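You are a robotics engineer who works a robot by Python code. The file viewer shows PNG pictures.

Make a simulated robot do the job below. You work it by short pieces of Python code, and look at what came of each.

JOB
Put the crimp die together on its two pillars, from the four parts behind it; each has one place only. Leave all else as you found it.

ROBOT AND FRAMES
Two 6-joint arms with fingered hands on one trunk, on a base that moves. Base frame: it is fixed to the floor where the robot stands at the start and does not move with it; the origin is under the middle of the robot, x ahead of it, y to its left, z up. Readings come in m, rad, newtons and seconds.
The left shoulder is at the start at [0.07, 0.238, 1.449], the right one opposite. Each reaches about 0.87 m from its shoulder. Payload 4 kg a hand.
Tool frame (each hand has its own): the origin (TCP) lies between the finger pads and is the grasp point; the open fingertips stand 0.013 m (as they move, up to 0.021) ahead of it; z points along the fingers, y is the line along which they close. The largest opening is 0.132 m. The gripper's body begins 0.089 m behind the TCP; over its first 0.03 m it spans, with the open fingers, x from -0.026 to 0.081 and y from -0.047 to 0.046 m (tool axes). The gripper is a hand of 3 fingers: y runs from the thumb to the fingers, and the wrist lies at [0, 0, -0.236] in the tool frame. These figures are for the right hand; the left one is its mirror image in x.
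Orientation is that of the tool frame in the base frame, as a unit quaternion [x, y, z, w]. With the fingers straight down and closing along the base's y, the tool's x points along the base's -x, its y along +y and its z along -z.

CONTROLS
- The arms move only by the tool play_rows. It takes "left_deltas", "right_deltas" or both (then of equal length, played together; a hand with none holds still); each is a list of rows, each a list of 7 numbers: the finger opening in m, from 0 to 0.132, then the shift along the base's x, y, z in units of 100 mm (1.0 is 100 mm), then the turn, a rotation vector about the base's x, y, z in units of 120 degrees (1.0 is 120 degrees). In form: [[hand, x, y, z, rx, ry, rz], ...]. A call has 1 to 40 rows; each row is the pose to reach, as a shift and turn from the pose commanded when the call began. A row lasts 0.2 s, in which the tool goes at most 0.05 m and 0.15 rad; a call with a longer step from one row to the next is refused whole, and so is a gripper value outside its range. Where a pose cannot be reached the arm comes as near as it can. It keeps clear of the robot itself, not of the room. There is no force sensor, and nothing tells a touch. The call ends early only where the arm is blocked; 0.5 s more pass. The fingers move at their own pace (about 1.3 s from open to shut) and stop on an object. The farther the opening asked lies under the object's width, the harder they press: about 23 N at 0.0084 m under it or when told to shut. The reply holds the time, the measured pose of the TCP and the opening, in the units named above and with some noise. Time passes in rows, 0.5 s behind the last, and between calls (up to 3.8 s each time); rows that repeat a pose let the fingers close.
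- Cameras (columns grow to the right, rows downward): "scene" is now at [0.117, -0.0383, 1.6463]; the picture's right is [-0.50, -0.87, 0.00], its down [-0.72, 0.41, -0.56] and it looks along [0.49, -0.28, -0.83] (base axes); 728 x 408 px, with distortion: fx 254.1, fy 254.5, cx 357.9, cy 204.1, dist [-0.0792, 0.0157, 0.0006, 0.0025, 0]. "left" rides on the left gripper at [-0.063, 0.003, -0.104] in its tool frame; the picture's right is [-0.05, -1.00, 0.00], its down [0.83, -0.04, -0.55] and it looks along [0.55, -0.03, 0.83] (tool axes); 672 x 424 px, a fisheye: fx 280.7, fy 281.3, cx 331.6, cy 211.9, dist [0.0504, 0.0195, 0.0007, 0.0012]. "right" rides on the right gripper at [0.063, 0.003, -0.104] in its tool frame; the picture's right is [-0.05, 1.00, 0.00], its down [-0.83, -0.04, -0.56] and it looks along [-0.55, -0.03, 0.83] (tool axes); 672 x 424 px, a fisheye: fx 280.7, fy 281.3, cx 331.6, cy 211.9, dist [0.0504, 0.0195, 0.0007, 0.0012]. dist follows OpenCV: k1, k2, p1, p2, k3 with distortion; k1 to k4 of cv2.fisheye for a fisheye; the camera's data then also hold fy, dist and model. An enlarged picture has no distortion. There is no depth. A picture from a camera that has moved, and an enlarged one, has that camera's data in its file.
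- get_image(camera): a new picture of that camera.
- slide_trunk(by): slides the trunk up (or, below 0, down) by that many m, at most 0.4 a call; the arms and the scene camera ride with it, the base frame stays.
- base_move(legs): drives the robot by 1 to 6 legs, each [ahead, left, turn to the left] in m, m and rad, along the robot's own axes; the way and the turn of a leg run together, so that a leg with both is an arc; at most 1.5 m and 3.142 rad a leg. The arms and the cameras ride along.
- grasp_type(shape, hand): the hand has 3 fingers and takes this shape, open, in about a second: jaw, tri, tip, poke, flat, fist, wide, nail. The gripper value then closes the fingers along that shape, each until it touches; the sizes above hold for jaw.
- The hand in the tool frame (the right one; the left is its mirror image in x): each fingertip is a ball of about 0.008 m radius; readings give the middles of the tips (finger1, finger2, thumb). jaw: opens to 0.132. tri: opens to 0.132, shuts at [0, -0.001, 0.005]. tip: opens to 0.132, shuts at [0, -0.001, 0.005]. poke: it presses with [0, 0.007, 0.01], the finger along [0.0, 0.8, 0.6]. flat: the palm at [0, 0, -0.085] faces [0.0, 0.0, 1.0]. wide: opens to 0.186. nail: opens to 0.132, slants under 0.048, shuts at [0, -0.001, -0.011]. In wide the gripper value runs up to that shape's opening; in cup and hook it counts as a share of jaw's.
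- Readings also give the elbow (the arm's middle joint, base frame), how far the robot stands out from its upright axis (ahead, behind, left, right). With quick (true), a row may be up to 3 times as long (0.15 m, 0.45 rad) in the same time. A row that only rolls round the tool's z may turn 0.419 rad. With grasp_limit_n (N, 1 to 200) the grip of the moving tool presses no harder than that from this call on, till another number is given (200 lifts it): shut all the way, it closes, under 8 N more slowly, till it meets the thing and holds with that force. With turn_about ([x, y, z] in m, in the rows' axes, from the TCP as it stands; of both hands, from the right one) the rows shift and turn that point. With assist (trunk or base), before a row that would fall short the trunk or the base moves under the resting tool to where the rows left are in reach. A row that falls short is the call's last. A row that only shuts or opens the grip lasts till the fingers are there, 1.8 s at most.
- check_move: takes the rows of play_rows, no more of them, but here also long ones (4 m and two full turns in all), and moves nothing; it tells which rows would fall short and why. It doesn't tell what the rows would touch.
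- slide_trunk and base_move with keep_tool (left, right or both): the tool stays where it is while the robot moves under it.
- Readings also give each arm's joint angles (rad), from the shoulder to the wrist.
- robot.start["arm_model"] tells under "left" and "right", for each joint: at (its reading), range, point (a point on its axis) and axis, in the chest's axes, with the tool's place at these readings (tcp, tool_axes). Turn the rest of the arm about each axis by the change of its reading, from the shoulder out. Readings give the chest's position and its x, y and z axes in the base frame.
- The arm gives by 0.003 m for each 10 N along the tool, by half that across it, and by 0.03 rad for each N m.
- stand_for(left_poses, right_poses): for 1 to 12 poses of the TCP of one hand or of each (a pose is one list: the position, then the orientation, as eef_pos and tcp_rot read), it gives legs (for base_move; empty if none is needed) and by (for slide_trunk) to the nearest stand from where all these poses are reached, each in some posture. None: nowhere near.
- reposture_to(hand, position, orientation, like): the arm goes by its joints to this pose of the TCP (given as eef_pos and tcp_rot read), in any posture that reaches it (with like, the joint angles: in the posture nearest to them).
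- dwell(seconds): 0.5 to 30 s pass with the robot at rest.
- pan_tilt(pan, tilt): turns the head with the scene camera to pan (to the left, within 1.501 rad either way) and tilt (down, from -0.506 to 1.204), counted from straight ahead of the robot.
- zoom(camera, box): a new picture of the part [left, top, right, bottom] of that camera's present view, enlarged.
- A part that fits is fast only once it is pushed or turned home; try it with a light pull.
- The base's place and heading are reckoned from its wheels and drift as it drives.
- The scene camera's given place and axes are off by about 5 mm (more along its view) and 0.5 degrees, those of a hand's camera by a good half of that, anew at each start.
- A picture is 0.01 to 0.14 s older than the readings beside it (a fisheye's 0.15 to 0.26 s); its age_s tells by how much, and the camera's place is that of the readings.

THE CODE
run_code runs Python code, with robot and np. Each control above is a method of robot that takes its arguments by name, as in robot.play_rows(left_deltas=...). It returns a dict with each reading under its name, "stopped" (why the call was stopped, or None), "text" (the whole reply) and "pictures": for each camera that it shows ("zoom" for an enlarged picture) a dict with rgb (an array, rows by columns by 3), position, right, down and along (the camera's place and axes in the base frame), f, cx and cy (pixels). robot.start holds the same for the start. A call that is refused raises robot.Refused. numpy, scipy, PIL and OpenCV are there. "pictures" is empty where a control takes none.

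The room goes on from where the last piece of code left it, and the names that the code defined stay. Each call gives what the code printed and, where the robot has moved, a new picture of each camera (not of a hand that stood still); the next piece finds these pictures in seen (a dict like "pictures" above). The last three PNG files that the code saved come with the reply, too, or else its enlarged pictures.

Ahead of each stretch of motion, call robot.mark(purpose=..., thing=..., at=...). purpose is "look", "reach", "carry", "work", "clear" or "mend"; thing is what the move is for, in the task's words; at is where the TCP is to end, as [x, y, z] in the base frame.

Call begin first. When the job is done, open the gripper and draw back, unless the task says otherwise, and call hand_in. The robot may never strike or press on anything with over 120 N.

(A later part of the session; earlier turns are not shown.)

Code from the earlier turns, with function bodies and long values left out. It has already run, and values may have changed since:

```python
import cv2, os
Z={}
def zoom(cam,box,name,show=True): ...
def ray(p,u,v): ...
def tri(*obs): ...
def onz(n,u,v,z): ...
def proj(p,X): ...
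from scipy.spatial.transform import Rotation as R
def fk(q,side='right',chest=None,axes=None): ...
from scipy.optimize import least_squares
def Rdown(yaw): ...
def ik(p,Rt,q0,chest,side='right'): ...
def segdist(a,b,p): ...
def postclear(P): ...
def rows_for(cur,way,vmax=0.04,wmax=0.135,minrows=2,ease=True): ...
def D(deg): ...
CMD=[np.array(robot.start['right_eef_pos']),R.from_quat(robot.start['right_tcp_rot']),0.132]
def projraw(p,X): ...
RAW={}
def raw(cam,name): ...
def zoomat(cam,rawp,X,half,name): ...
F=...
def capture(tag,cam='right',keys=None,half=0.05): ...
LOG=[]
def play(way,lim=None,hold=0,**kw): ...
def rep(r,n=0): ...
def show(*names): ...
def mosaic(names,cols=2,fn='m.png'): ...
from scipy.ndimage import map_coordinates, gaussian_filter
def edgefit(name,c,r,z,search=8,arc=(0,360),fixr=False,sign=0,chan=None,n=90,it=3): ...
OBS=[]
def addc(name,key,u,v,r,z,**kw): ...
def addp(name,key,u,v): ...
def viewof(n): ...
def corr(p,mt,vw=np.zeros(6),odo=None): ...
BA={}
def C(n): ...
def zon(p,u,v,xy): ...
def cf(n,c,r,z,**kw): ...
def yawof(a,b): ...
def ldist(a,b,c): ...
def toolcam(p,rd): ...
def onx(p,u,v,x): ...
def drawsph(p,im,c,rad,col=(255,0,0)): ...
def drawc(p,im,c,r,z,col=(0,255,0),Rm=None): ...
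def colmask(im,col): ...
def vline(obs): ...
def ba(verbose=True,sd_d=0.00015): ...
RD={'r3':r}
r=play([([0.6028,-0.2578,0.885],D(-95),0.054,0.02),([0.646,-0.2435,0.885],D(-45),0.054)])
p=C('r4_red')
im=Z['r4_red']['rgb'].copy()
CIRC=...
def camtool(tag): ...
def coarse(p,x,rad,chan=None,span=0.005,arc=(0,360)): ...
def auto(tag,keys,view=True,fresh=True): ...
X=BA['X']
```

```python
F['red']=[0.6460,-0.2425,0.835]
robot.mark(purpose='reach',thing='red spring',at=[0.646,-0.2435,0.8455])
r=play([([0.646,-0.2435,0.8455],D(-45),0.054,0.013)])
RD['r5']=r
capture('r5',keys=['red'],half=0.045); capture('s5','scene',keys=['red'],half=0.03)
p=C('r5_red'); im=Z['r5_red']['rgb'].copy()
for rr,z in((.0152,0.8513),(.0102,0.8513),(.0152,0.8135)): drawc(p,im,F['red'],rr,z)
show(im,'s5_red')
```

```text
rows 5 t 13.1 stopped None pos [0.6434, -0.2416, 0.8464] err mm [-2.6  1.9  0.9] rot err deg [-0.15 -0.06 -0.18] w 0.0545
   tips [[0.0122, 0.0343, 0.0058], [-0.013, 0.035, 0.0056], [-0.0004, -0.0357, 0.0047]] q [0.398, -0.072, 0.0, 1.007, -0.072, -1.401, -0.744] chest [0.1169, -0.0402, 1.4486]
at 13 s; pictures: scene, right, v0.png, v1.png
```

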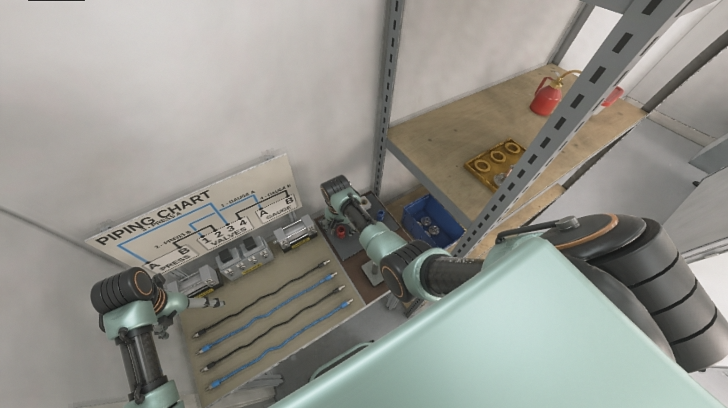

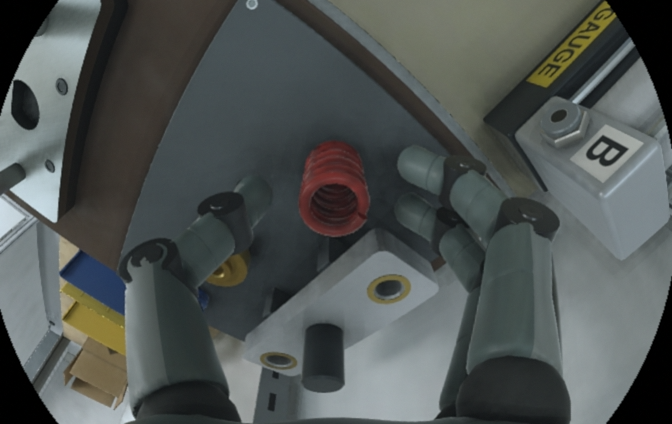

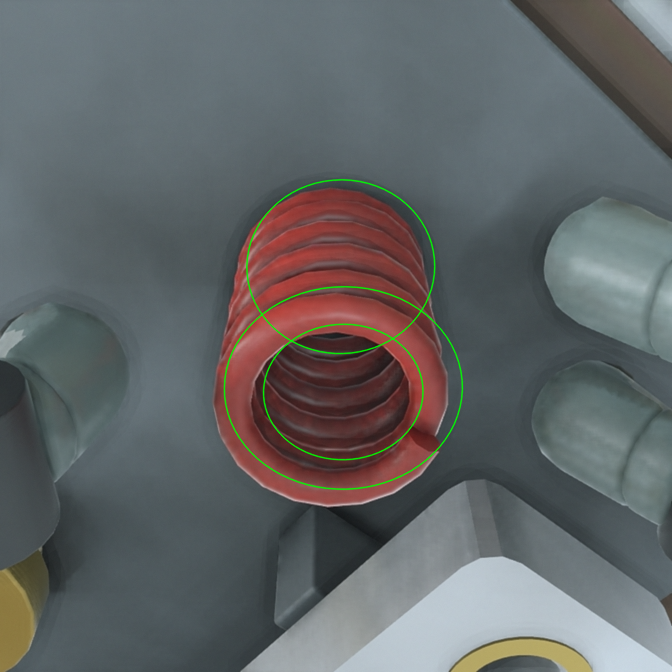

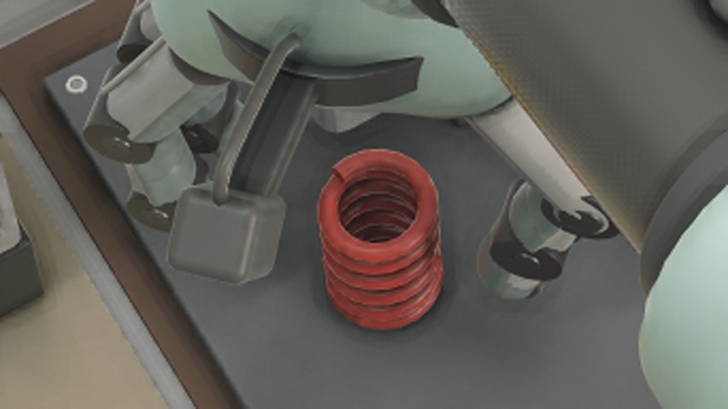

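```python
CT=[camtool(t) for t in('r0','r1','r3','r4','r5')]
CTp=np.array([0.063,0.0033,-0.1042]); U,_,Vt=np.linalg.svd(sum(c[1] for c in CT)); CTR=U@Vt
print(np.mean([c[0] for c in CT],0),np.std([c[0] for c in CT],0),CTR.T)
def T(n):
    p=dict(Z[n] if isinstance(n,str) else n); p.update(position=CTp,right=CTR[:,0],down=CTR[:,1],along=CTR[:,2]); return corr(p,BA['mt'])
def toolpose(p):
    """tool pose from a corrected camera dict"""
    t=T(p); Rc=np.stack([p['right'],p['down'],p['along']],1); Rt=Rc@np.stack([t['right'],t['down'],t['along']],1).T
    return p['position']-Rt@t['position'],R.from_matrix(Rt)
for t in('r2','r4','r5'): print(t,toolpose(C(t+'_red'))[0])
def springfit(p,col,c0,zt,zb,ro,fit_tilt=False,sgn=1,use=None):
    """fit the silhouette of a spring (hull of two circles) to its colour mask"""
    m=colmask(p['rgb'],col).astype(np.uint8); m=cv2.morphologyEx(m,cv2.MORPH_CLOSE,np.ones((5,5)))
    cs,_=cv2.findContours(m,cv2.RETR_EXTERNAL,cv2.CHAIN_APPROX_NONE); c=max(cs,key=cv2.contourArea); H=cv2.convexHull(c)[:,0].astype(float)
    ang=np.radians(np.arange(0,360,5)); dirs=np.c_[np.cos(ang),np.sin(ang)]; sup=(H@dirs.T).max(0)+0.5
    t=np.linspace(0,2*np.pi,120); ring=np.c_[np.cos(t),np.sin(t),0*t]
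    def model(x):
        tl=x[3:5] if fit_tilt else np.zeros(2); Rm=R.from_rotvec([tl[0],tl[1],0]).as_matrix(); P=[]
        for z in(zt,zb):
            for a in np.radians([-70,-35,0,35,70]): P.append(ring*(x[2]-0.0025+0.0025*np.cos(a))+[0,0,z-zt+0.0025*np.sin(a)])
        return proj(p,np.vstack(P)@Rm.T+[x[0],x[1],zt])
    w=np.ones(len(ang)) if use is None else np.array([use(a) for a in np.degrees(ang)],float)
    f=lambda x:np.r_[((model(x)@dirs.T).max(0)-sup)*w,x[3:5]*20,(x[2]-ro)*3000]
    s=least_squares(f,np.r_[c0[:2],ro,0,0],x_scale=1e-3,loss='soft_l1')
    im=p['rgb'].copy(); cv2.polylines(im,[cv2.convexHull(np.int32(model(s.x)*16))],True,(0,255,0),1,cv2.LINE_AA,4)
    print('spring',(s.x[:3]*1e3).round(2),'tilt',np.degrees(s.x[3:]).round(2),'rms px',np.sqrt(np.mean(s.fun[:len(ang)]**2)).round(2)); return s.x,im
x,im=springfit(C('r4_red'),'red',F['red'],0.8513,0.8135,0.0151)
x,im1=springfit(C('r5_red'),'red',F['red'],0.8513,0.8135,0.0151)
x,im2=springfit(T('r5_red'),'red',[0,0],-0.005,0.033,0.0151)
mosaic([im,im2])
```

```text
[ 0.0629  0.0037 -0.1049] [0.0005 0.0008 0.0009] [[-0.0514  0.9987 -0.0006]
 [-0.8304 -0.0431 -0.5555]
 [-0.5548 -0.0281  0.8315]]
r2 [ 0.6141 -0.3298  0.9866]
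r4 [ 0.6462 -0.242   0.8866]
r5 [ 0.6435 -0.2423  0.8484]
spring [ 647.5  -244.25   15.42] tilt [0. 0.] rms px 1.26
spring [ 646.13 -244.75   15.52] tilt [0. 0.] rms px 1.77
spring [-2.31  0.25 15.13] tilt [0. 0.] rms px 1.53
at 13 s; pictures: m.png
```

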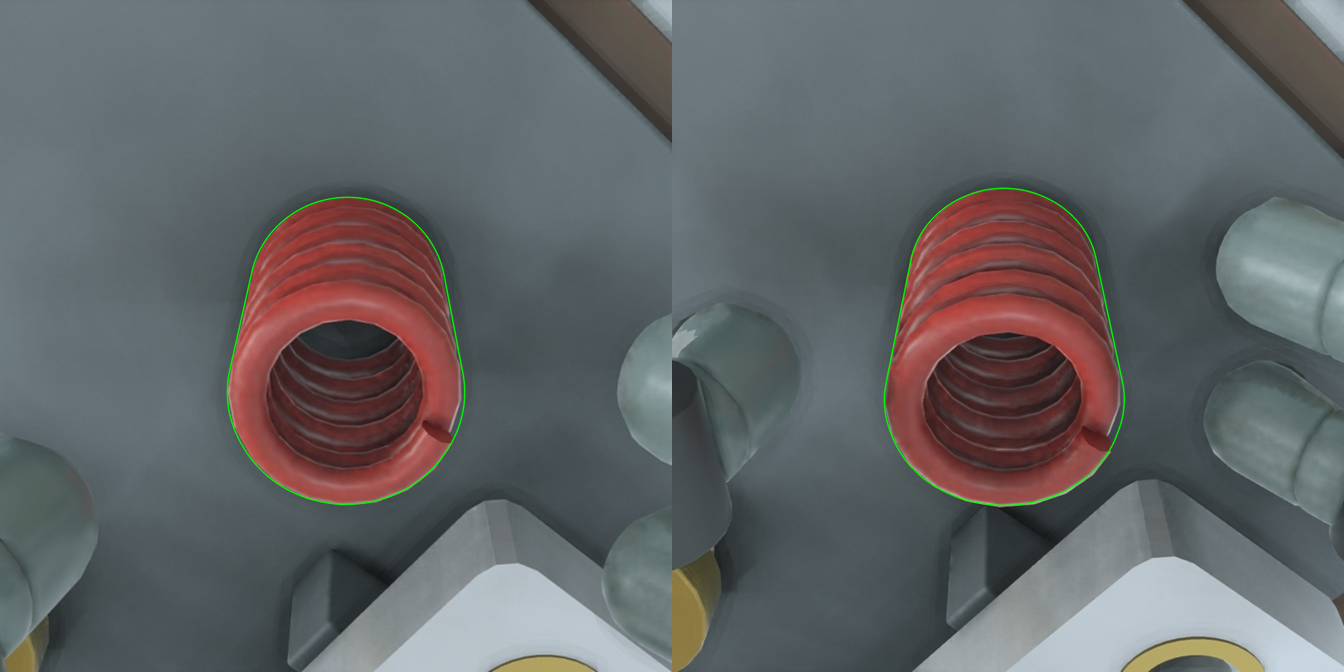

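```python
def grip(w,lim=None,pos=None,n=1):
    d=[0,0,0] if pos is None else ((np.array(pos)-CMD[0])/0.1).tolist()
    rows=([[CMD[2]]+d+[0,0,0]] if pos is not None else [])+[[w]+d+[0,0,0]]*n
    r=robot.play_rows(right_deltas=rows,**({} if lim is None else {'grasp_limit_n':lim}))
    CMD[2]=w
    if pos is not None: CMD[0]=np.array(pos,float)
    rep(r,len(rows)); return r
robot.mark(purpose='reach',thing='red spring',at=[0.6473,-0.2448,0.8455])
r=grip(0.0,lim=15,pos=[0.6473,-0.2448,0.8455])
RD['r6']=r
capture('r6',keys=['red'],half=0.045)
x,im2=springfit(T('r6_red'),'red',[0,0],-0.005,0.033,0.0151)
show(im2)
```

```text
rows 2 t 15.1 stopped None pos [0.6456, -0.2436, 0.8459] err mm [-1.7  1.2  0.4] rot err deg [-0.3  -0.12 -0.18] w 0.0237
   tips [[0.0124, 0.0166, 0.0054], [-0.0111, 0.0182, 0.0046], [-0.0002, -0.0227, 0.0044]] q [0.403, -0.07, 0.0, 0.998, -0.068, -1.4, -0.744] chest [0.117, -0.04, 1.4486]
spring [-0.67 -0.37 15.18] tilt [0. 0.] rms px 1.92
at 15 s; pictures: scene, right, v0.png
```

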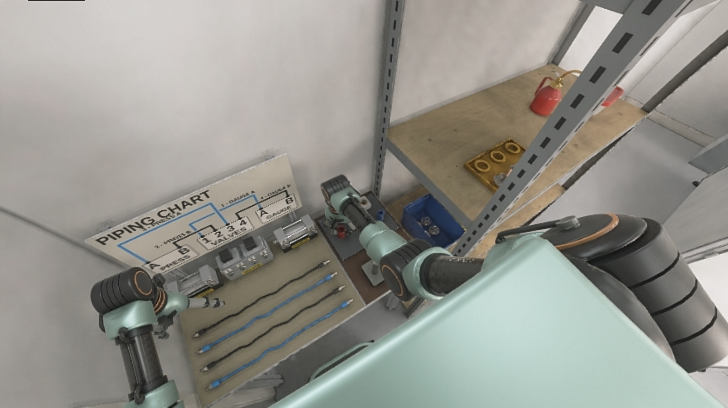

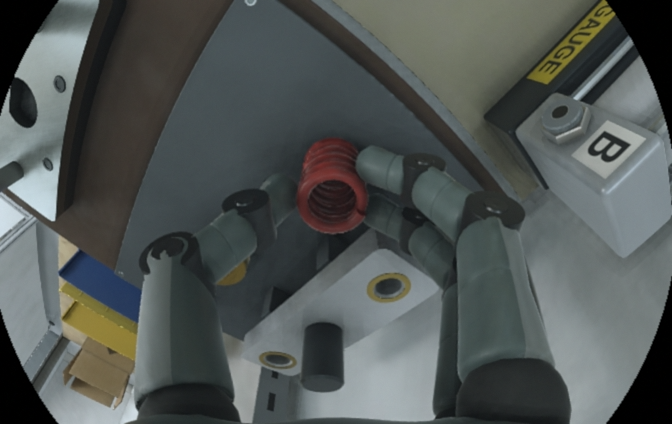

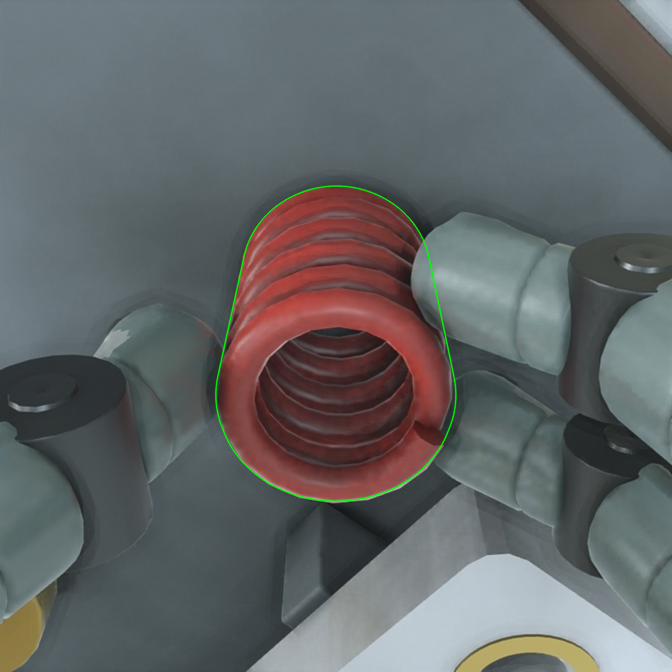

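```python
CMD[0]=CMD[0]+np.array([-0.0015,0.0012,0.0009])
robot.mark(purpose='carry',thing='red spring',at=[0.4648,-0.2738,0.953])
r=play([([0.645,-0.244,0.872],D(-45),0,0.02),([0.61,-0.25,0.925],D(-42),0),([0.53,-0.264,0.962],D(-36),0),([0.475,-0.272,0.962],D(-31),0,0.03),([0.4648,-0.2738,0.953],D(-30),0,0.015)])
RD['r7']=r
F['red']=[0.4648,-0.274,0.94]
capture('r7',keys=['red','pocket'],half=0.04); capture('s7','scene',keys=['red'],half=0.04)
auto('r7',['s_fl','s_fr','s_nl','s_nr','thin'])
x,im2=springfit(T('r7_red'),'red',[0,0],-0.005,0.033,0.0151,fit_tilt=True)
show(im2,'s7_red')
```

```text
rows 9 t 17.4 stopped None pos [0.4634, -0.2755, 0.951] err mm [-1.4 -1.7 -2. ] rot err deg [-0.09 -0.33 -0.38] w 0.0221
   tips [[0.0124, 0.0166, 0.0054], [-0.0111, 0.0182, 0.0046], [-0.0001, -0.0202, 0.0042]] q [-0.199, -0.021, 0.0, 2.056, -0.024, -1.852, -1.054] chest [0.115, -0.0399, 1.4474]
s_fl d mm [-3.65  0.94] r 4.86 res 0.10 True
s_fr d mm [ 5.09 -3.08] r 4.43 res 0.13 False
s_nl d mm [-1.25  0.34] r 4.91 res 0.02 True
s_nr d mm [-1.46  0.56] r 4.99 res 0.03 True
thin d mm [-4.22  3.09] r 4.93 res 0.06 True
spring [-2.57  0.89 14.54] tilt [1.18 5.27] rms px 3.47
at 17 s; pictures: scene, right, auto.png, v0.png, v1.png
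```

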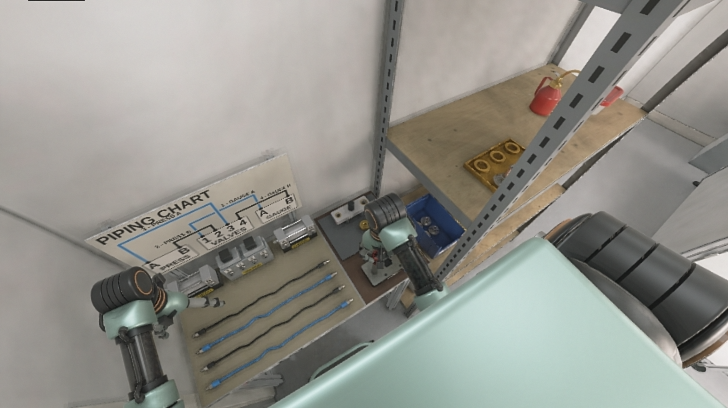

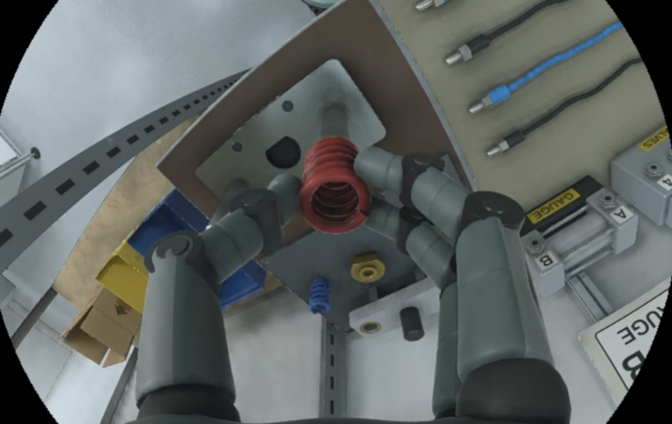

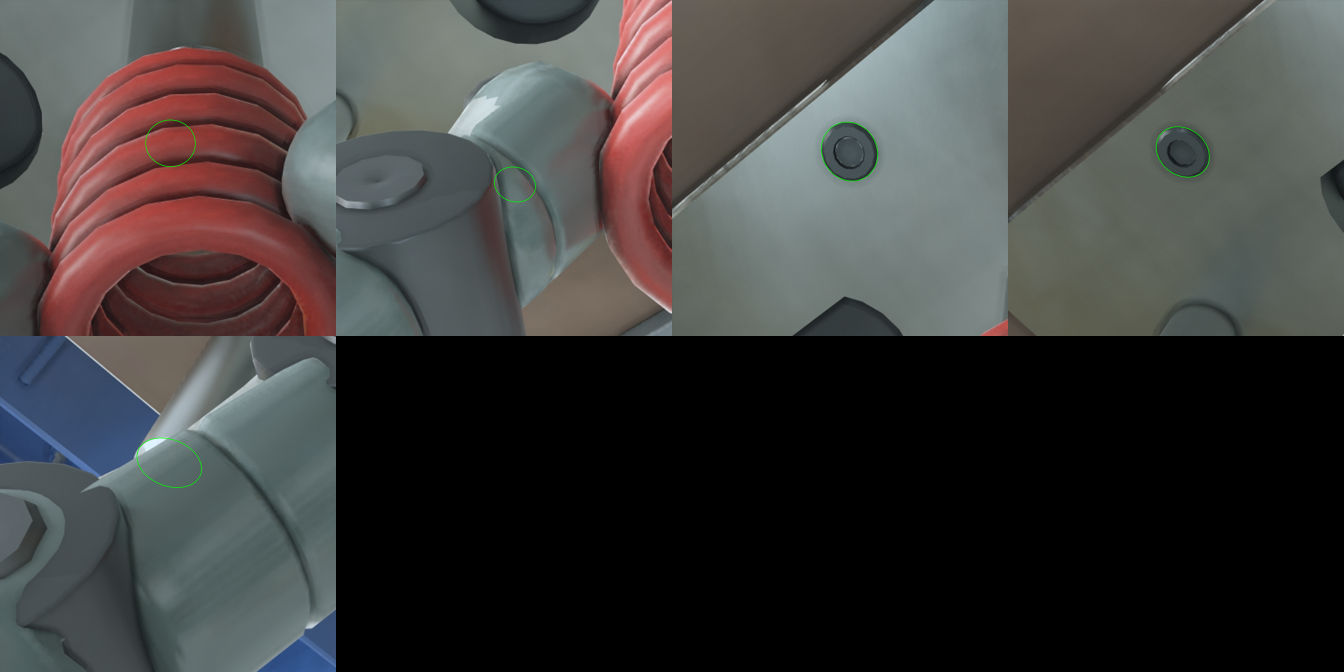

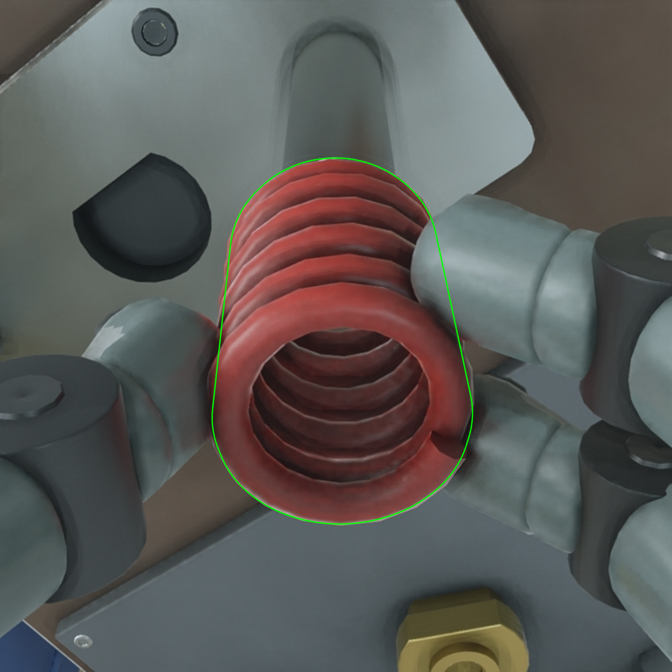

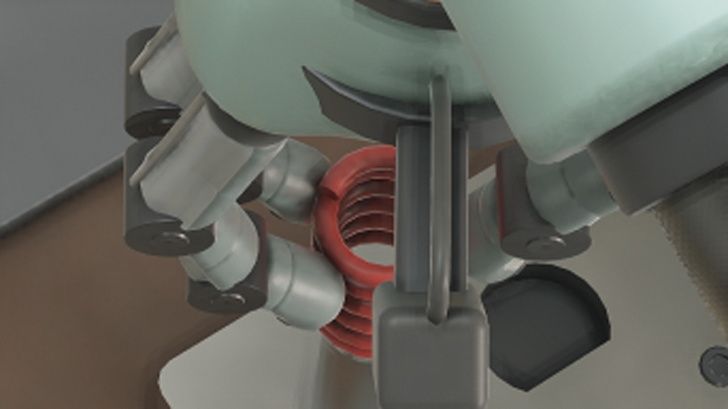

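```python
OBS[:]=[o for o in OBS if not(viewof(o[0])=='r7' and o[1] in('s_fl','thin'))]
def ef(p,c,r,z,**kw):
    Z['_t']=p; Xc,rr,res,e=edgefit('_t',c,r,z,**kw); print('  ',(Xc*1e3).round(2),'r %.2f res %.2f'%(rr*1000,res)); return Xc,rr,e
ims=[]
for n in('r6_red','r7_red'):
    p=T(n); print(n); im=Z[n]['rgb'].copy()
    a,ra,e=ef(p,[-0.0007,0],0.0102,-0.005,chan=[1,0,0],sign=1,search=14,it=4); drawc(p,im,a,ra,a[2])
    b,rb,e=ef(p,[-0.0007,0],0.0151,-0.005,chan=[1,-1,0],sign=-1,search=14,it=4,arc=(110,250),fixr=True); drawc(p,im,b,rb,b[2])
    c,rc,e=ef(p,[-0.0007,0],0.0151,0.033,chan=[1,-1,0],sign=-1,search=14,it=4,arc=(-65,65),fixr=True); drawc(p,im,c,rc,c[2])
    ims.append(im)
addp('r7_red','fl_l',151,153);addp('r7_red','fl_r',73,211);addp('r7_red','m_nr',83,641)
auto('r7',['boss','bigb'],view=False)
ba(False); X=BA['X']; print(BA['vw']['r7'])
p=C('r7_red'); tp,tr=toolpose(p); print('tool',tp,np.degrees((tr*CMD[1].inv()).as_rotvec()))
drawc(p,ims[1],X['thick'],0.0095,0.8248,(0,255,255));drawc(p,ims[1],X['thick'],0.0095,0.905,(0,255,255))
print('pillar top in tool frame',tr.inv().apply(X['thick']-tp)*1e3)
mosaic(ims)
```

```text
r6_red
   [-0.29 -0.22 -5.  ] r 10.19 res 0.06
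   [-1.34 -0.23 -5.  ] r 15.10 res 0.04
   [-0.63 -0.37 33.  ] r 15.10 res 0.04
r7_red
   [-0.68  0.96 -5.  ] r 10.09 res 0.08
   [-1.68  0.92 -5.  ] r 15.10 res 0.05
   [-0.28  0.24 33.  ] r 15.10 res 0.04
boss d mm [-2.61  0.26] r 10.39 res 0.03 True
bigb d mm [-3.68  0.57] r 14.56 res 0.06 True
mount mm [-0.59  1.94  2.32] +- [0.6  1.71 2.45] deg [ 0.08 -0.19 -0.38] +- [0.09 0.11 0.15] odo [ 0.0024 -0.0013 -0.0017]
rms 0.4 []
[ 0.0001  0.      0.0004 -0.0008 -0.0026  0.0018]
tool [ 0.4642 -0.2748  0.9533] [-0.2383 -0.4077 -0.3309]
pillar top in tool frame [ 0.2126  0.6042 46.2879]
at 17 s; pictures: m.png
```

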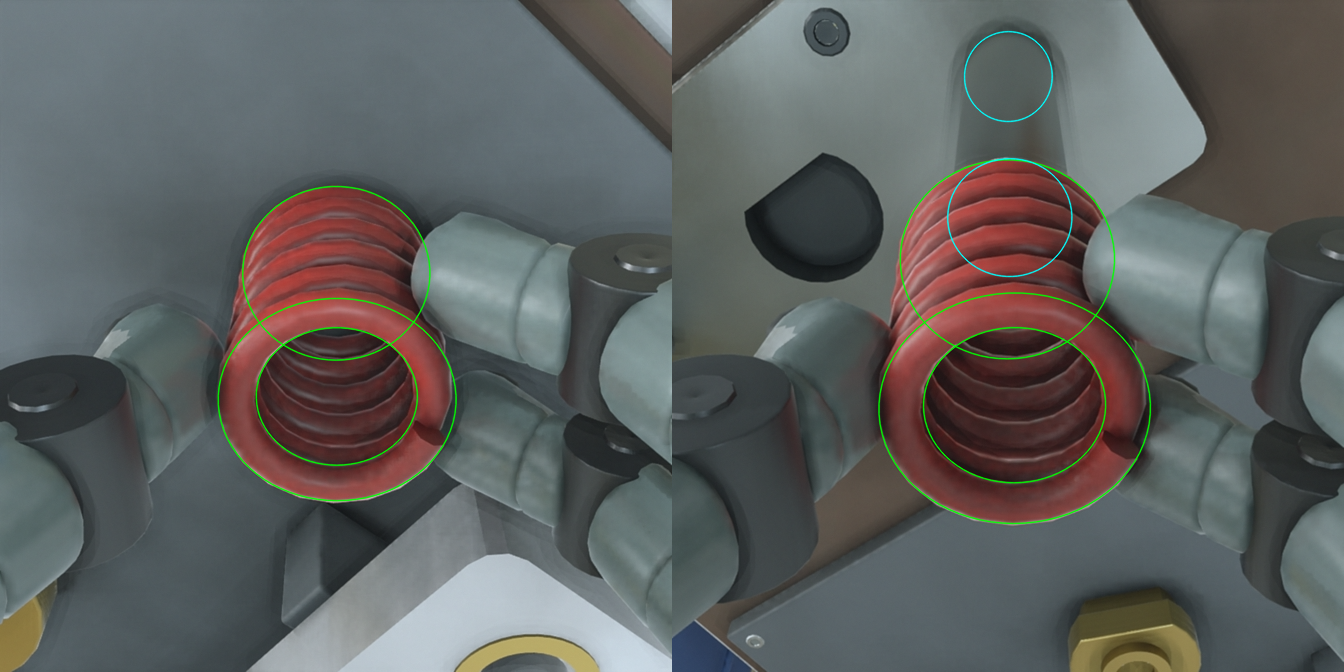

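```python
p1=CMD[0]+[-0.0003,0.0005,0]
robot.mark(purpose='carry',thing='red spring',at=[0.4645,-0.2743,0.862])
r=play([(p1+[0,0,-0.004],D(-30),0,0.008),(p1+[0,0,-0.028],D(-30),0,0.008)])
RD['r8']=r; F['red']=[0.4648,-0.274,0.912]
capture('r8',keys=['red'],half=0.04)
def springends(n,ro,ri,col,zt=-0.005,zb=0.033):
    p=T(n); im=Z[n]['rgb'].copy(); ch=[1,-1,0] if col=='red' else [-1,0,1]; c1=[1,0,0] if col=='red' else [0,0,1]
    a,ra,e=ef(p,[-0.0007,0],ri,zt,chan=c1,sign=1,search=14,it=4); drawc(p,im,a,ra,a[2])
    b,rb,e=ef(p,[-0.0007,0],ro,zt,chan=ch,sign=-1,search=14,it=4,arc=(110,250),fixr=True); drawc(p,im,b,rb,b[2])
    c,rc,e=ef(p,[-0.0007,0],ro,zb,chan=ch,sign=-1,search=14,it=4,arc=(-65,65),fixr=True); drawc(p,im,c,rc,c[2])
    return im
show(springends('r8_red',0.0151,0.0102,'red'))
```

```text
rows 5 t 18.6 stopped None pos [0.4644, -0.2745, 0.9259] err mm [-0.1 -1.2  0.9] rot err deg [-0.17 -0.19 -0.38] w 0.022
   tips [[0.0121, 0.0161, 0.0055], [-0.0128, 0.0169, 0.0046], [-0.0001, -0.0202, 0.0042]] q [-0.206, -0.021, 0.0, 1.979, -0.024, -1.768, -1.051] chest [0.1147, -0.0398, 1.4474]
   [-0.99  0.94 -5.  ] r 9.81 res 0.12
   [-1.66  0.91 -5.  ] r 15.10 res 0.06
   [ 0.76  0.25 33.  ] r 15.10 res 0.04
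at 19 s; pictures: scene, right, v0.png
```

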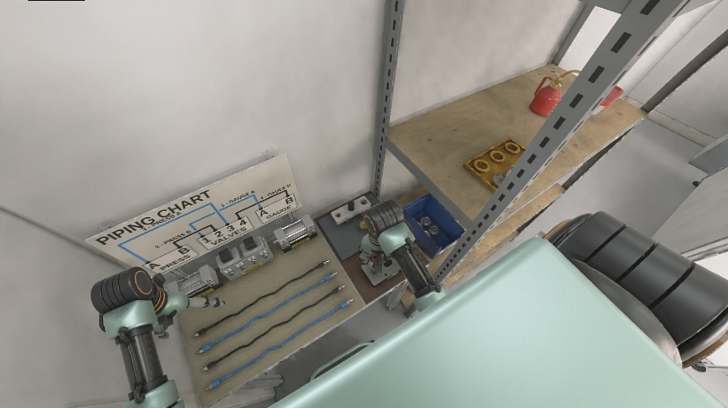

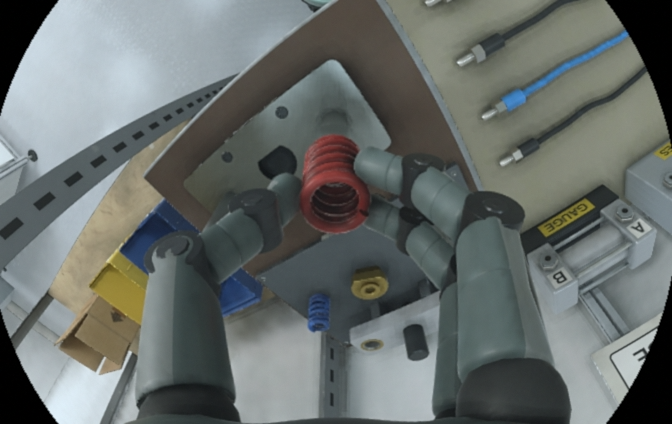

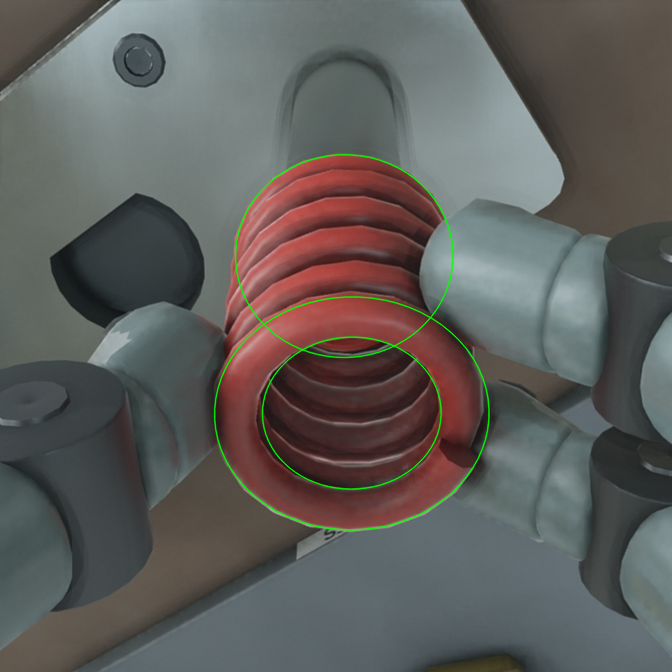

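```python
p2=CMD[0]+[-0.0015,0.0009,0]
robot.mark(purpose='carry',thing='red spring',at=[0.4635,-0.2735,0.861])
r=play([(p2+[0,0,-0.012],D(-30),0,0.012),([p2[0],p2[1],0.872],D(-30),0,0.016),([p2[0],p2[1],0.8605],D(-30),0,0.008)])
RD['r9']=r; F['red']=[0.4648,-0.274,0.848]
capture('r9',keys=['red'],half=0.04)
show(springends('r9_red',0.0151,0.0102,'red'))
```

```text
rows 7 t 20.5 stopped None pos [0.4632, -0.2731, 0.8617] err mm [ 0.2 -0.7  1.2] rot err deg [-0.09 -0.33 -0.38] w 0.022
   tips [[0.0121, 0.0166, 0.0049], [-0.0128, 0.0169, 0.0046], [-0.0001, -0.0202, 0.0042]] q [-0.213, -0.021, 0.0, 1.784, -0.023, -1.564, -1.045] chest [0.115, -0.0401, 1.4474]
   [ 0.22 -0.69 -5.  ] r 10.67 res 0.11
   [-1.66  0.44 -5.  ] r 15.10 res 0.12
   [-0.47  0.09 33.  ] r 15.10 res 0.04
at 20 s; pictures: scene, right, v0.png
```

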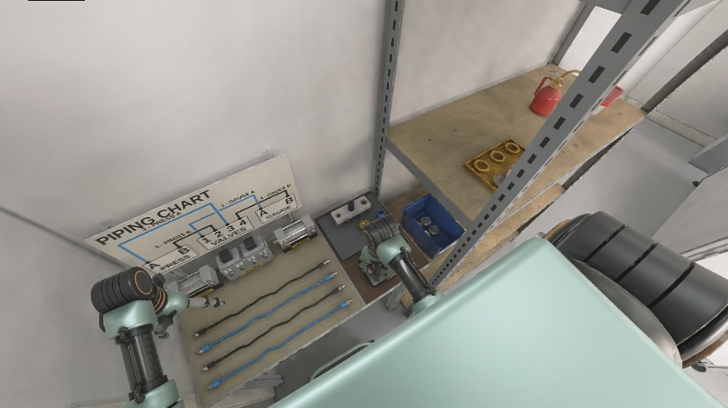

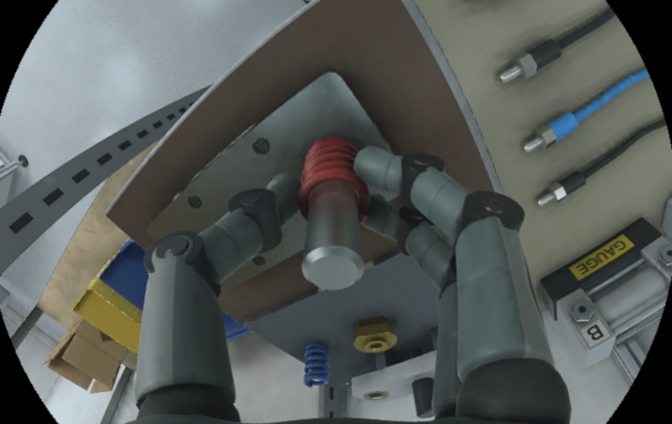

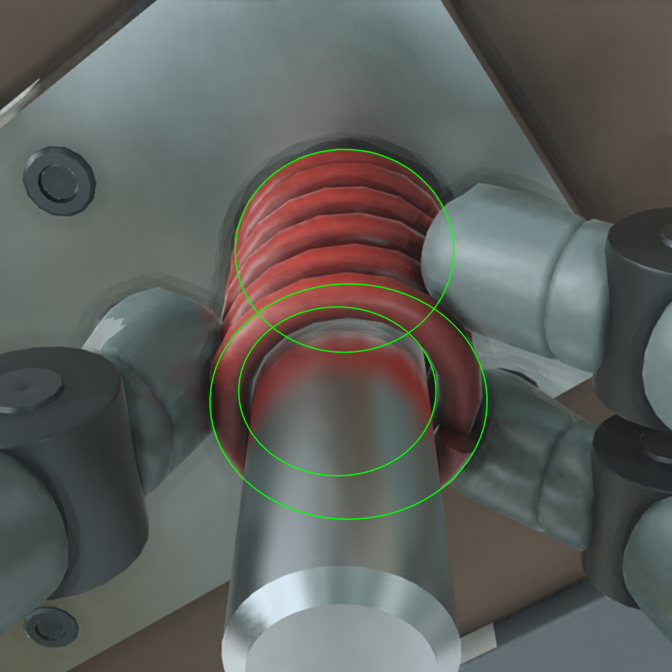

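```python
auto('r9',['s_nl','s_nr','s_fr','thick','bigb'],view=False)
ba(False); X=BA['X']; print(toolpose(C('r9_red'))[0])
b=tri((C('r2_blue'),1051-672,417),(C('r_parts'),91,313))[0]; print('blue',b)
F['blue']=[b[0],b[1]-0.0003,0.835]
robot.mark(purpose='clear',thing='red spring',at=[0.463,-0.273,0.94])
r=grip(0.046)
robot.mark(purpose='reach',thing='blue spring',at=[b[0],b[1],0.885])
r=play([([CMD[0][0],CMD[0][1],0.935],D(-30),0.046,0.03),([0.49,-0.29,0.95],D(-26),0.046),([0.60,-0.38,0.93],D(-5),0.046),([b[0]+0.001,b[1],0.885],D(0),0.046,0.03)])
print(r['stands out'])
RD['r10']=r
capture('r10',keys=['blue','ins'],half=0.04); capture('s10','scene',keys=['pocket'],half=0.06)
x,im=springfit(C('r10_blue'),'blue',F['blue'],0.8513,0.8135,0.0126)
show(im,'s10_pocket')
```

```text
s_nl d mm [-1.24  0.42] r 4.98 res 0.03 True
s_nr d mm [-1.2   0.13] r 5.01 res 0.06 True
s_fr d mm [-1.09  0.29] r 5.03 res 0.08 True
thick d mm [-1.    0.73] r 7.49 res 0.02 True
bigb d mm [-0.94  0.62] r 15.08 res 0.09 False
mount mm [-0.71  1.96  2.34] +- [0.58 1.71 2.45] deg [ 0.06 -0.2  -0.31] +- [0.08 0.11 0.14] odo [ 0.0022 -0.0007 -0.0021]
rms 0.39 []
[ 0.4637 -0.2733  0.8623]
blue [ 0.6368 -0.4058  0.8514]
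rows 1 t 21.6 stopped None pos [0.4628, -0.2729, 0.8628] err mm [-0.2 -0.5  2.3] rot err deg [-0.17 -0.19 -0.38] w 0.0447
   tips [[0.012, 0.0296, 0.0048], [-0.0118, 0.0303, 0.005], [-0.0006, -0.0321, 0.0034]] q [-0.213, -0.023, 0.0, 1.784, -0.026, -1.564, -1.047] chest [0.1148, -0.0399, 1.4474]
rows 11 t 24.3 stopped None pos [0.6385, -0.4061, 0.8861] err mm [ 0.7 -0.3  1.1] rot err deg [-0.46 -0.23 -0.23] w 0.0452
   tips [[0.012, 0.0296, 0.0048], [-0.0116, 0.0305, 0.0049], [-0.0006, -0.0321, 0.0034]] q [0.372, 0.264, 0.0, 1.126, 0.241, -1.506, -1.681] chest [0.1159, -0.0407, 1.448]
[0.565, 0.256, 0.36, 0.435]
spring [ 637.17 -405.6    12.45] tilt [0. 0.] rms px 2.53
at 24 s; pictures: scene, right, v0.png, v1.png
```

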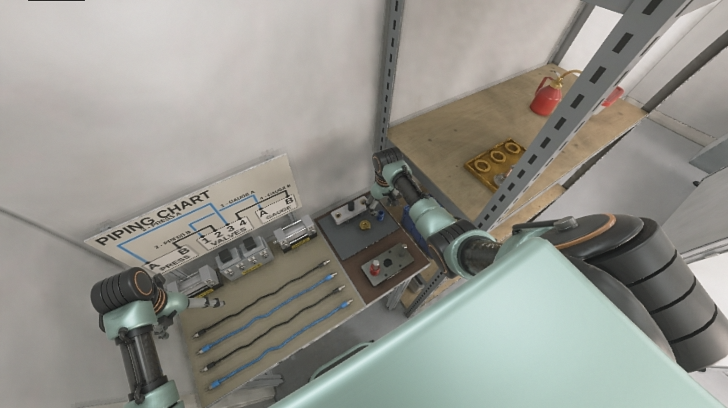

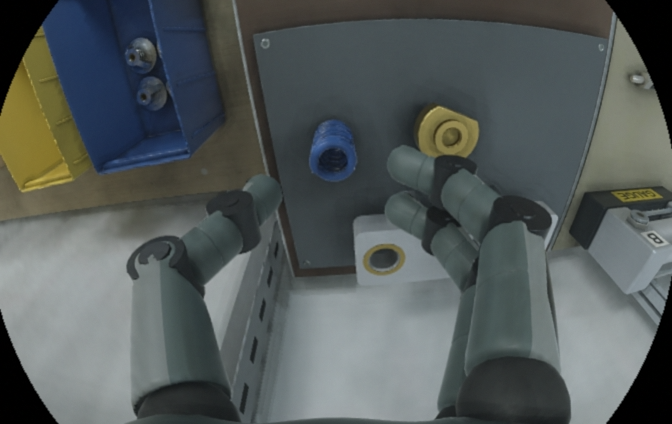

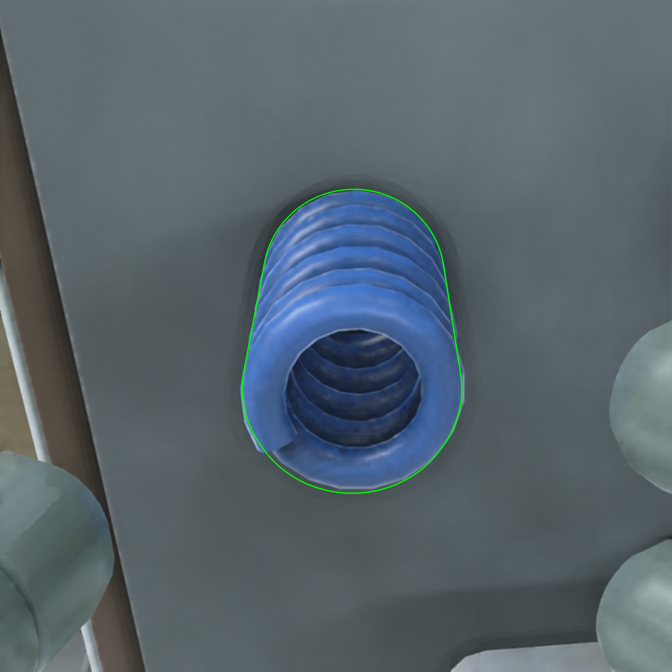

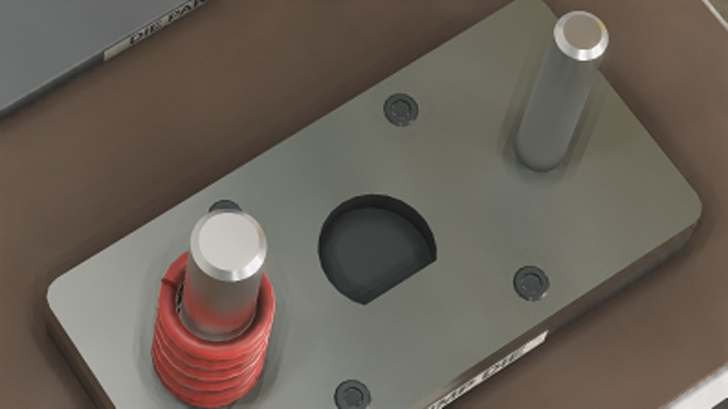

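```python
auto('r10',['boss','bigb'],view=False)
for k in('m_nr','m_nl','m_fr'):
    CIRC[k]=(0.003,{})
auto('r10',['m_nr','m_nl','m_fr'])
ba(False); X=BA['X']
p=C('r10_blue'); tp,tr=toolpose(p); print('tool',tp,np.degrees((tr*CMD[1].inv()).as_rotvec()))
x,im=springfit(p,'blue',F['blue'],0.8513,0.8135,0.0126)
d=x[:2]-tp[:2]; print(d)
```

```text
boss d mm [-0.06  0.74] r 10.52 res 0.02 True
bigb d mm [0.88 1.22] r 14.75 res 0.09 True
m_nr d mm [ 0.54 -0.02] r 2.95 res 0.02 True
m_nl d mm [-0.51 -0.81] r 2.91 res 0.03 True
m_fr d mm [1.82 0.52] r 2.93 res 0.04 True
mount mm [-1.25  1.85  2.33] +- [0.48 1.68 2.44] deg [ 0.06 -0.11 -0.31] +- [0.08 0.09 0.12] odo [ 0.0019 -0.0011 -0.0019]
rms 0.4 [(('r_insert', 'if_l'), array([-2.5,  1. ]))]
tool [ 0.6372 -0.4052  0.8863] [-0.2061 -0.0632 -0.3548]
spring [ 636.62 -406.04   12.41] tilt [0. 0.] rms px 2.55
[-0.0006 -0.0008]
at 24 s; pictures: auto.png
```

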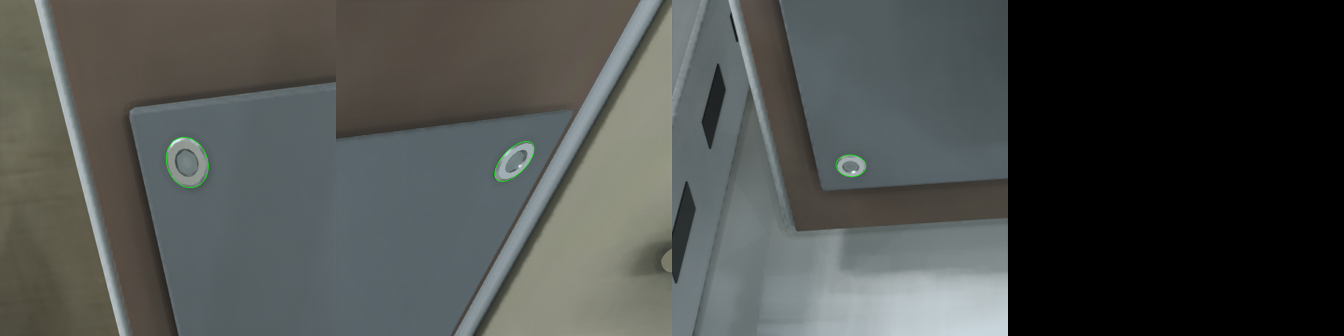

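```python
p1=np.array([CMD[0][0]-0.0002,CMD[0][1]-0.0016,0.845])
robot.mark(purpose='reach',thing='blue spring',at=p1.tolist())
r=play([(p1,D(0),0.046,0.013)])
RD['r11']=r
capture('r11',keys=['blue'],half=0.04)
x,im=springfit(T('r11_blue'),'blue',[0,0],-0.005,0.033,0.0126)
if abs(x[0])<0.0022 and abs(x[1])<0.003 and abs(r['right_eef_pos'][2]-0.846)<0.003:
    r=grip(0.0,lim=15); RD['r12']=r; capture('r12',keys=['blue'],half=0.04)
    im2=springends('r12_blue',0.0126,0.0077,'blue'); mosaic([im,im2])
else: show(im)
```

```text
rows 5 t 25.7 stopped None pos [0.6388, -0.4084, 0.844] err mm [ 1.2 -1.  -1. ] rot err deg [-0.34 -0.23 -0.23] w 0.0452
   tips [[0.012, 0.0296, 0.0048], [-0.0116, 0.0305, 0.0049], [-0.0006, -0.0321, 0.0034]] q [0.417, 0.241, 0.0, 0.929, 0.22, -1.354, -1.714] chest [0.1157, -0.0406, 1.448]
spring [ 2.61  1.65 12.56] tilt [0. 0.] rms px 3.05
at 26 s; pictures: scene, right, v0.png
```

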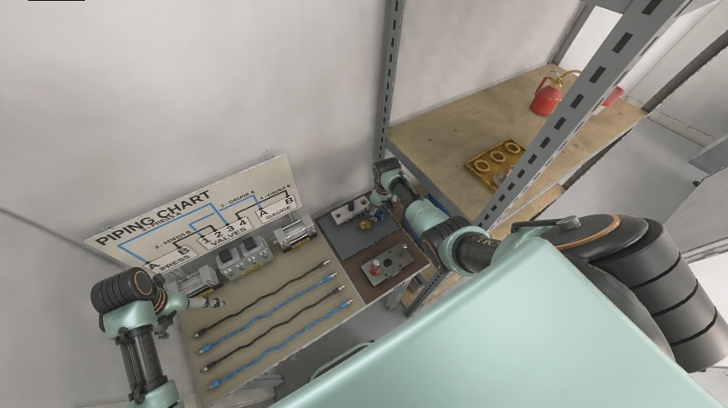

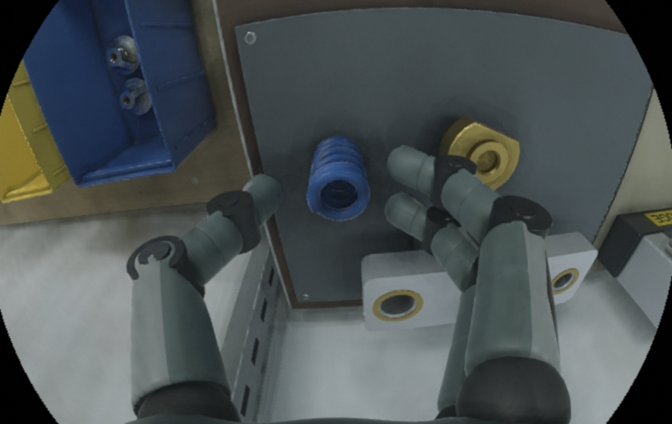

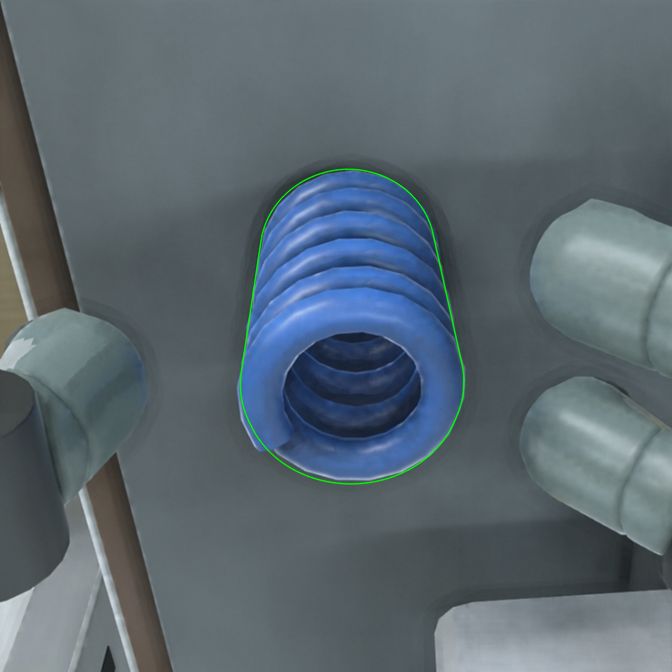

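```python
auto('r11',['boss','bigb','m_nr','m_fr','smallb'],view=False)
ba(False); X=BA['X']
p=C('r11_blue'); tp,tr=toolpose(p); print('tool',tp,np.degrees((tr*CMD[1].inv()).as_rotvec()))
x,im=springfit(p,'blue',F['blue'],0.8513,0.8135,0.0126)
d=x[:2]-tp[:2]; print(d)
p1=CMD[0]+[d[0],d[1]-0.001,0]
assert np.abs(d).max()<0.005
robot.mark(purpose='reach',thing='blue spring',at=p1.tolist())
r=grip(0.0,lim=15,pos=p1); RD['r12']=r; capture('r12',keys=['blue'],half=0.04)
zt_b=tp[2]-0.8513; print(zt_b)
im2=springends('r12_blue',0.0126,0.0077,'blue',zt=zt_b,zb=zt_b+0.038); mosaic([im,im2])
```

```text
boss d mm [-1.04  0.36] r 10.49 res 0.01 True
bigb d mm [-1.28  0.29] r 14.69 res 0.07 True
m_nr d mm [-1.21  0.2 ] r 2.95 res 0.02 True
m_fr d mm [-1.61  0.25] r 2.93 res 0.03 True
smallb d mm [-1.47 -0.19] r 12.40 res 0.06 False
mount mm [-1.41  1.96  2.34] +- [0.44 1.68 2.45] deg [ 0.05 -0.13 -0.31] +- [0.08 0.09 0.11] odo [ 0.002  -0.001  -0.0021]
rms 0.39 []
tool [ 0.6393 -0.4076  0.8452] [-0.4003 -0.2115 -0.2395]
spring [ 636.45 -406.25   12.45] tilt [0. 0.] rms px 2.91
[-0.0029  0.0014]
rows 2 t 27.6 stopped None pos [0.6352, -0.4074, 0.8445] err mm [ 0.5 -0.4 -0.5] rot err deg [-0.34 -0.23 -0.23] w 0.0182
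   tips [[0.0121, 0.0161, 0.0049], [-0.0123, 0.0169, 0.005], [0.0, -0.0179, 0.0045]] q [0.401, 0.243, 0.0, 0.951, 0.222, -1.363, -1.709] chest [0.1156, -0.0406, 1.448]
-0.006072086317301717
   [ 0.16  1.25 -6.07] r 6.75 res 0.08
   [ 0.21  0.98 -6.07] r 12.60 res 0.04
   [-0.75  0.96 31.93] r 12.60 res 0.04
at 28 s; pictures: scene, right, m.png
```

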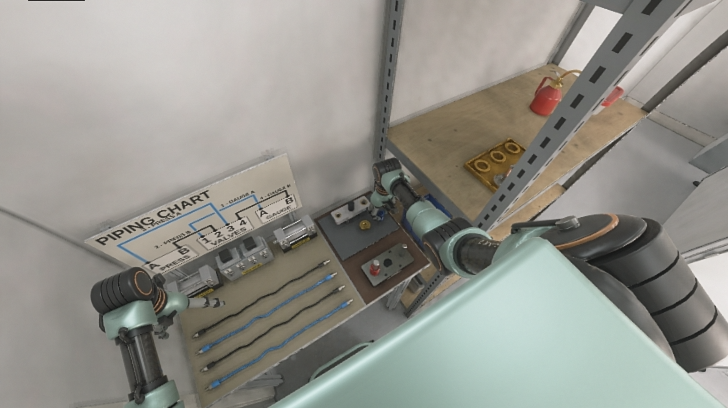

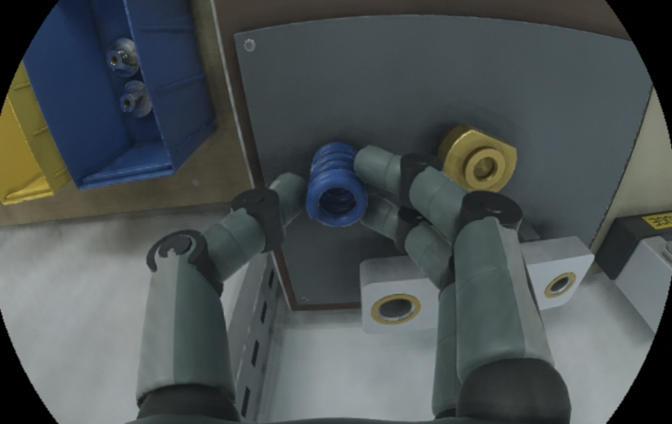

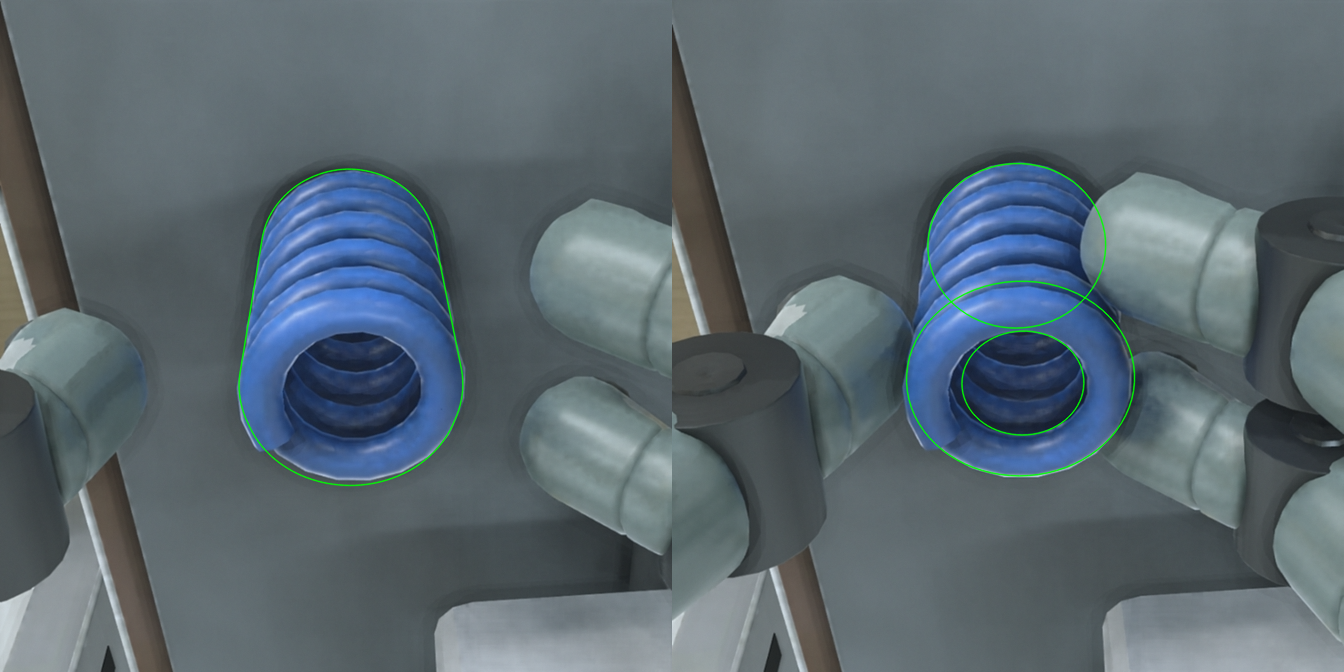

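```python
t=X['thin']; print(t)
q,e,P=ik(np.array([t[0],t[1],0.955]),D(12),[-0.2,0.45,0,2,0.45,-1.7,-1.6],np.array([0.115,-0.04,1.4474])); print(q,P[3],postclear(P))
assert postclear(P)>0.07
tg=np.array([t[0]+0.0005,t[1]-0.0008,0.9455])
robot.mark(purpose='carry',thing='blue spring',at=tg.tolist())
r=play([([CMD[0][0]-0.001,CMD[0][1]+0.001,0.872],D(0),0,0.02),([0.60,-0.40,0.92],D(3),0),([0.53,-0.392,0.954],D(8),0),([0.48,-0.387,0.954],D(11),0,0.03),(tg,D(12),0,0.015)])
print(r['stands out'])
RD['r13']=r; F['blue']=[t[0],t[1],0.93]
capture('r13',keys=['blue','pocket'],half=0.04); capture('s13','scene',keys=['blue'],half=0.04)
im2=springends('r13_blue',0.0126,0.0077,'blue',zt=zt_b,zb=zt_b+0.038)
show(im2,'s13_blue','r13_pocket')
```

```text
[ 0.4688 -0.3861  0.901 ]
[-0.2001  0.5111  0.      1.9746  0.508  -1.7262 -1.5843] [ 0.1564 -0.4334  1.1684] 0.07053301962777095
rows 9 t 29.9 stopped None pos [0.4689, -0.3869, 0.945] err mm [-0.4  0.  -0.5] rot err deg [-0.44 -0.16  0.05] w 0.0164
   tips [[0.0121, 0.0161, 0.0049], [-0.0121, 0.0158, 0.0052], [0.0002, -0.0163, 0.0038]] q [-0.211, 0.487, 0.0, 1.963, 0.473, -1.705, -1.6] chest [0.1147, -0.0395, 1.4475]
[0.522, 0.256, 0.36, 0.457]
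   [-0.33  0.94 -6.07] r 7.56 res 0.11
   [ 0.1   2.44 -6.07] r 12.60 res 0.05
   [ 0.12  1.96 31.93] r 12.60 res 0.04
at 30 s; pictures: scene, right, v0.png, v1.png, v2.png
```

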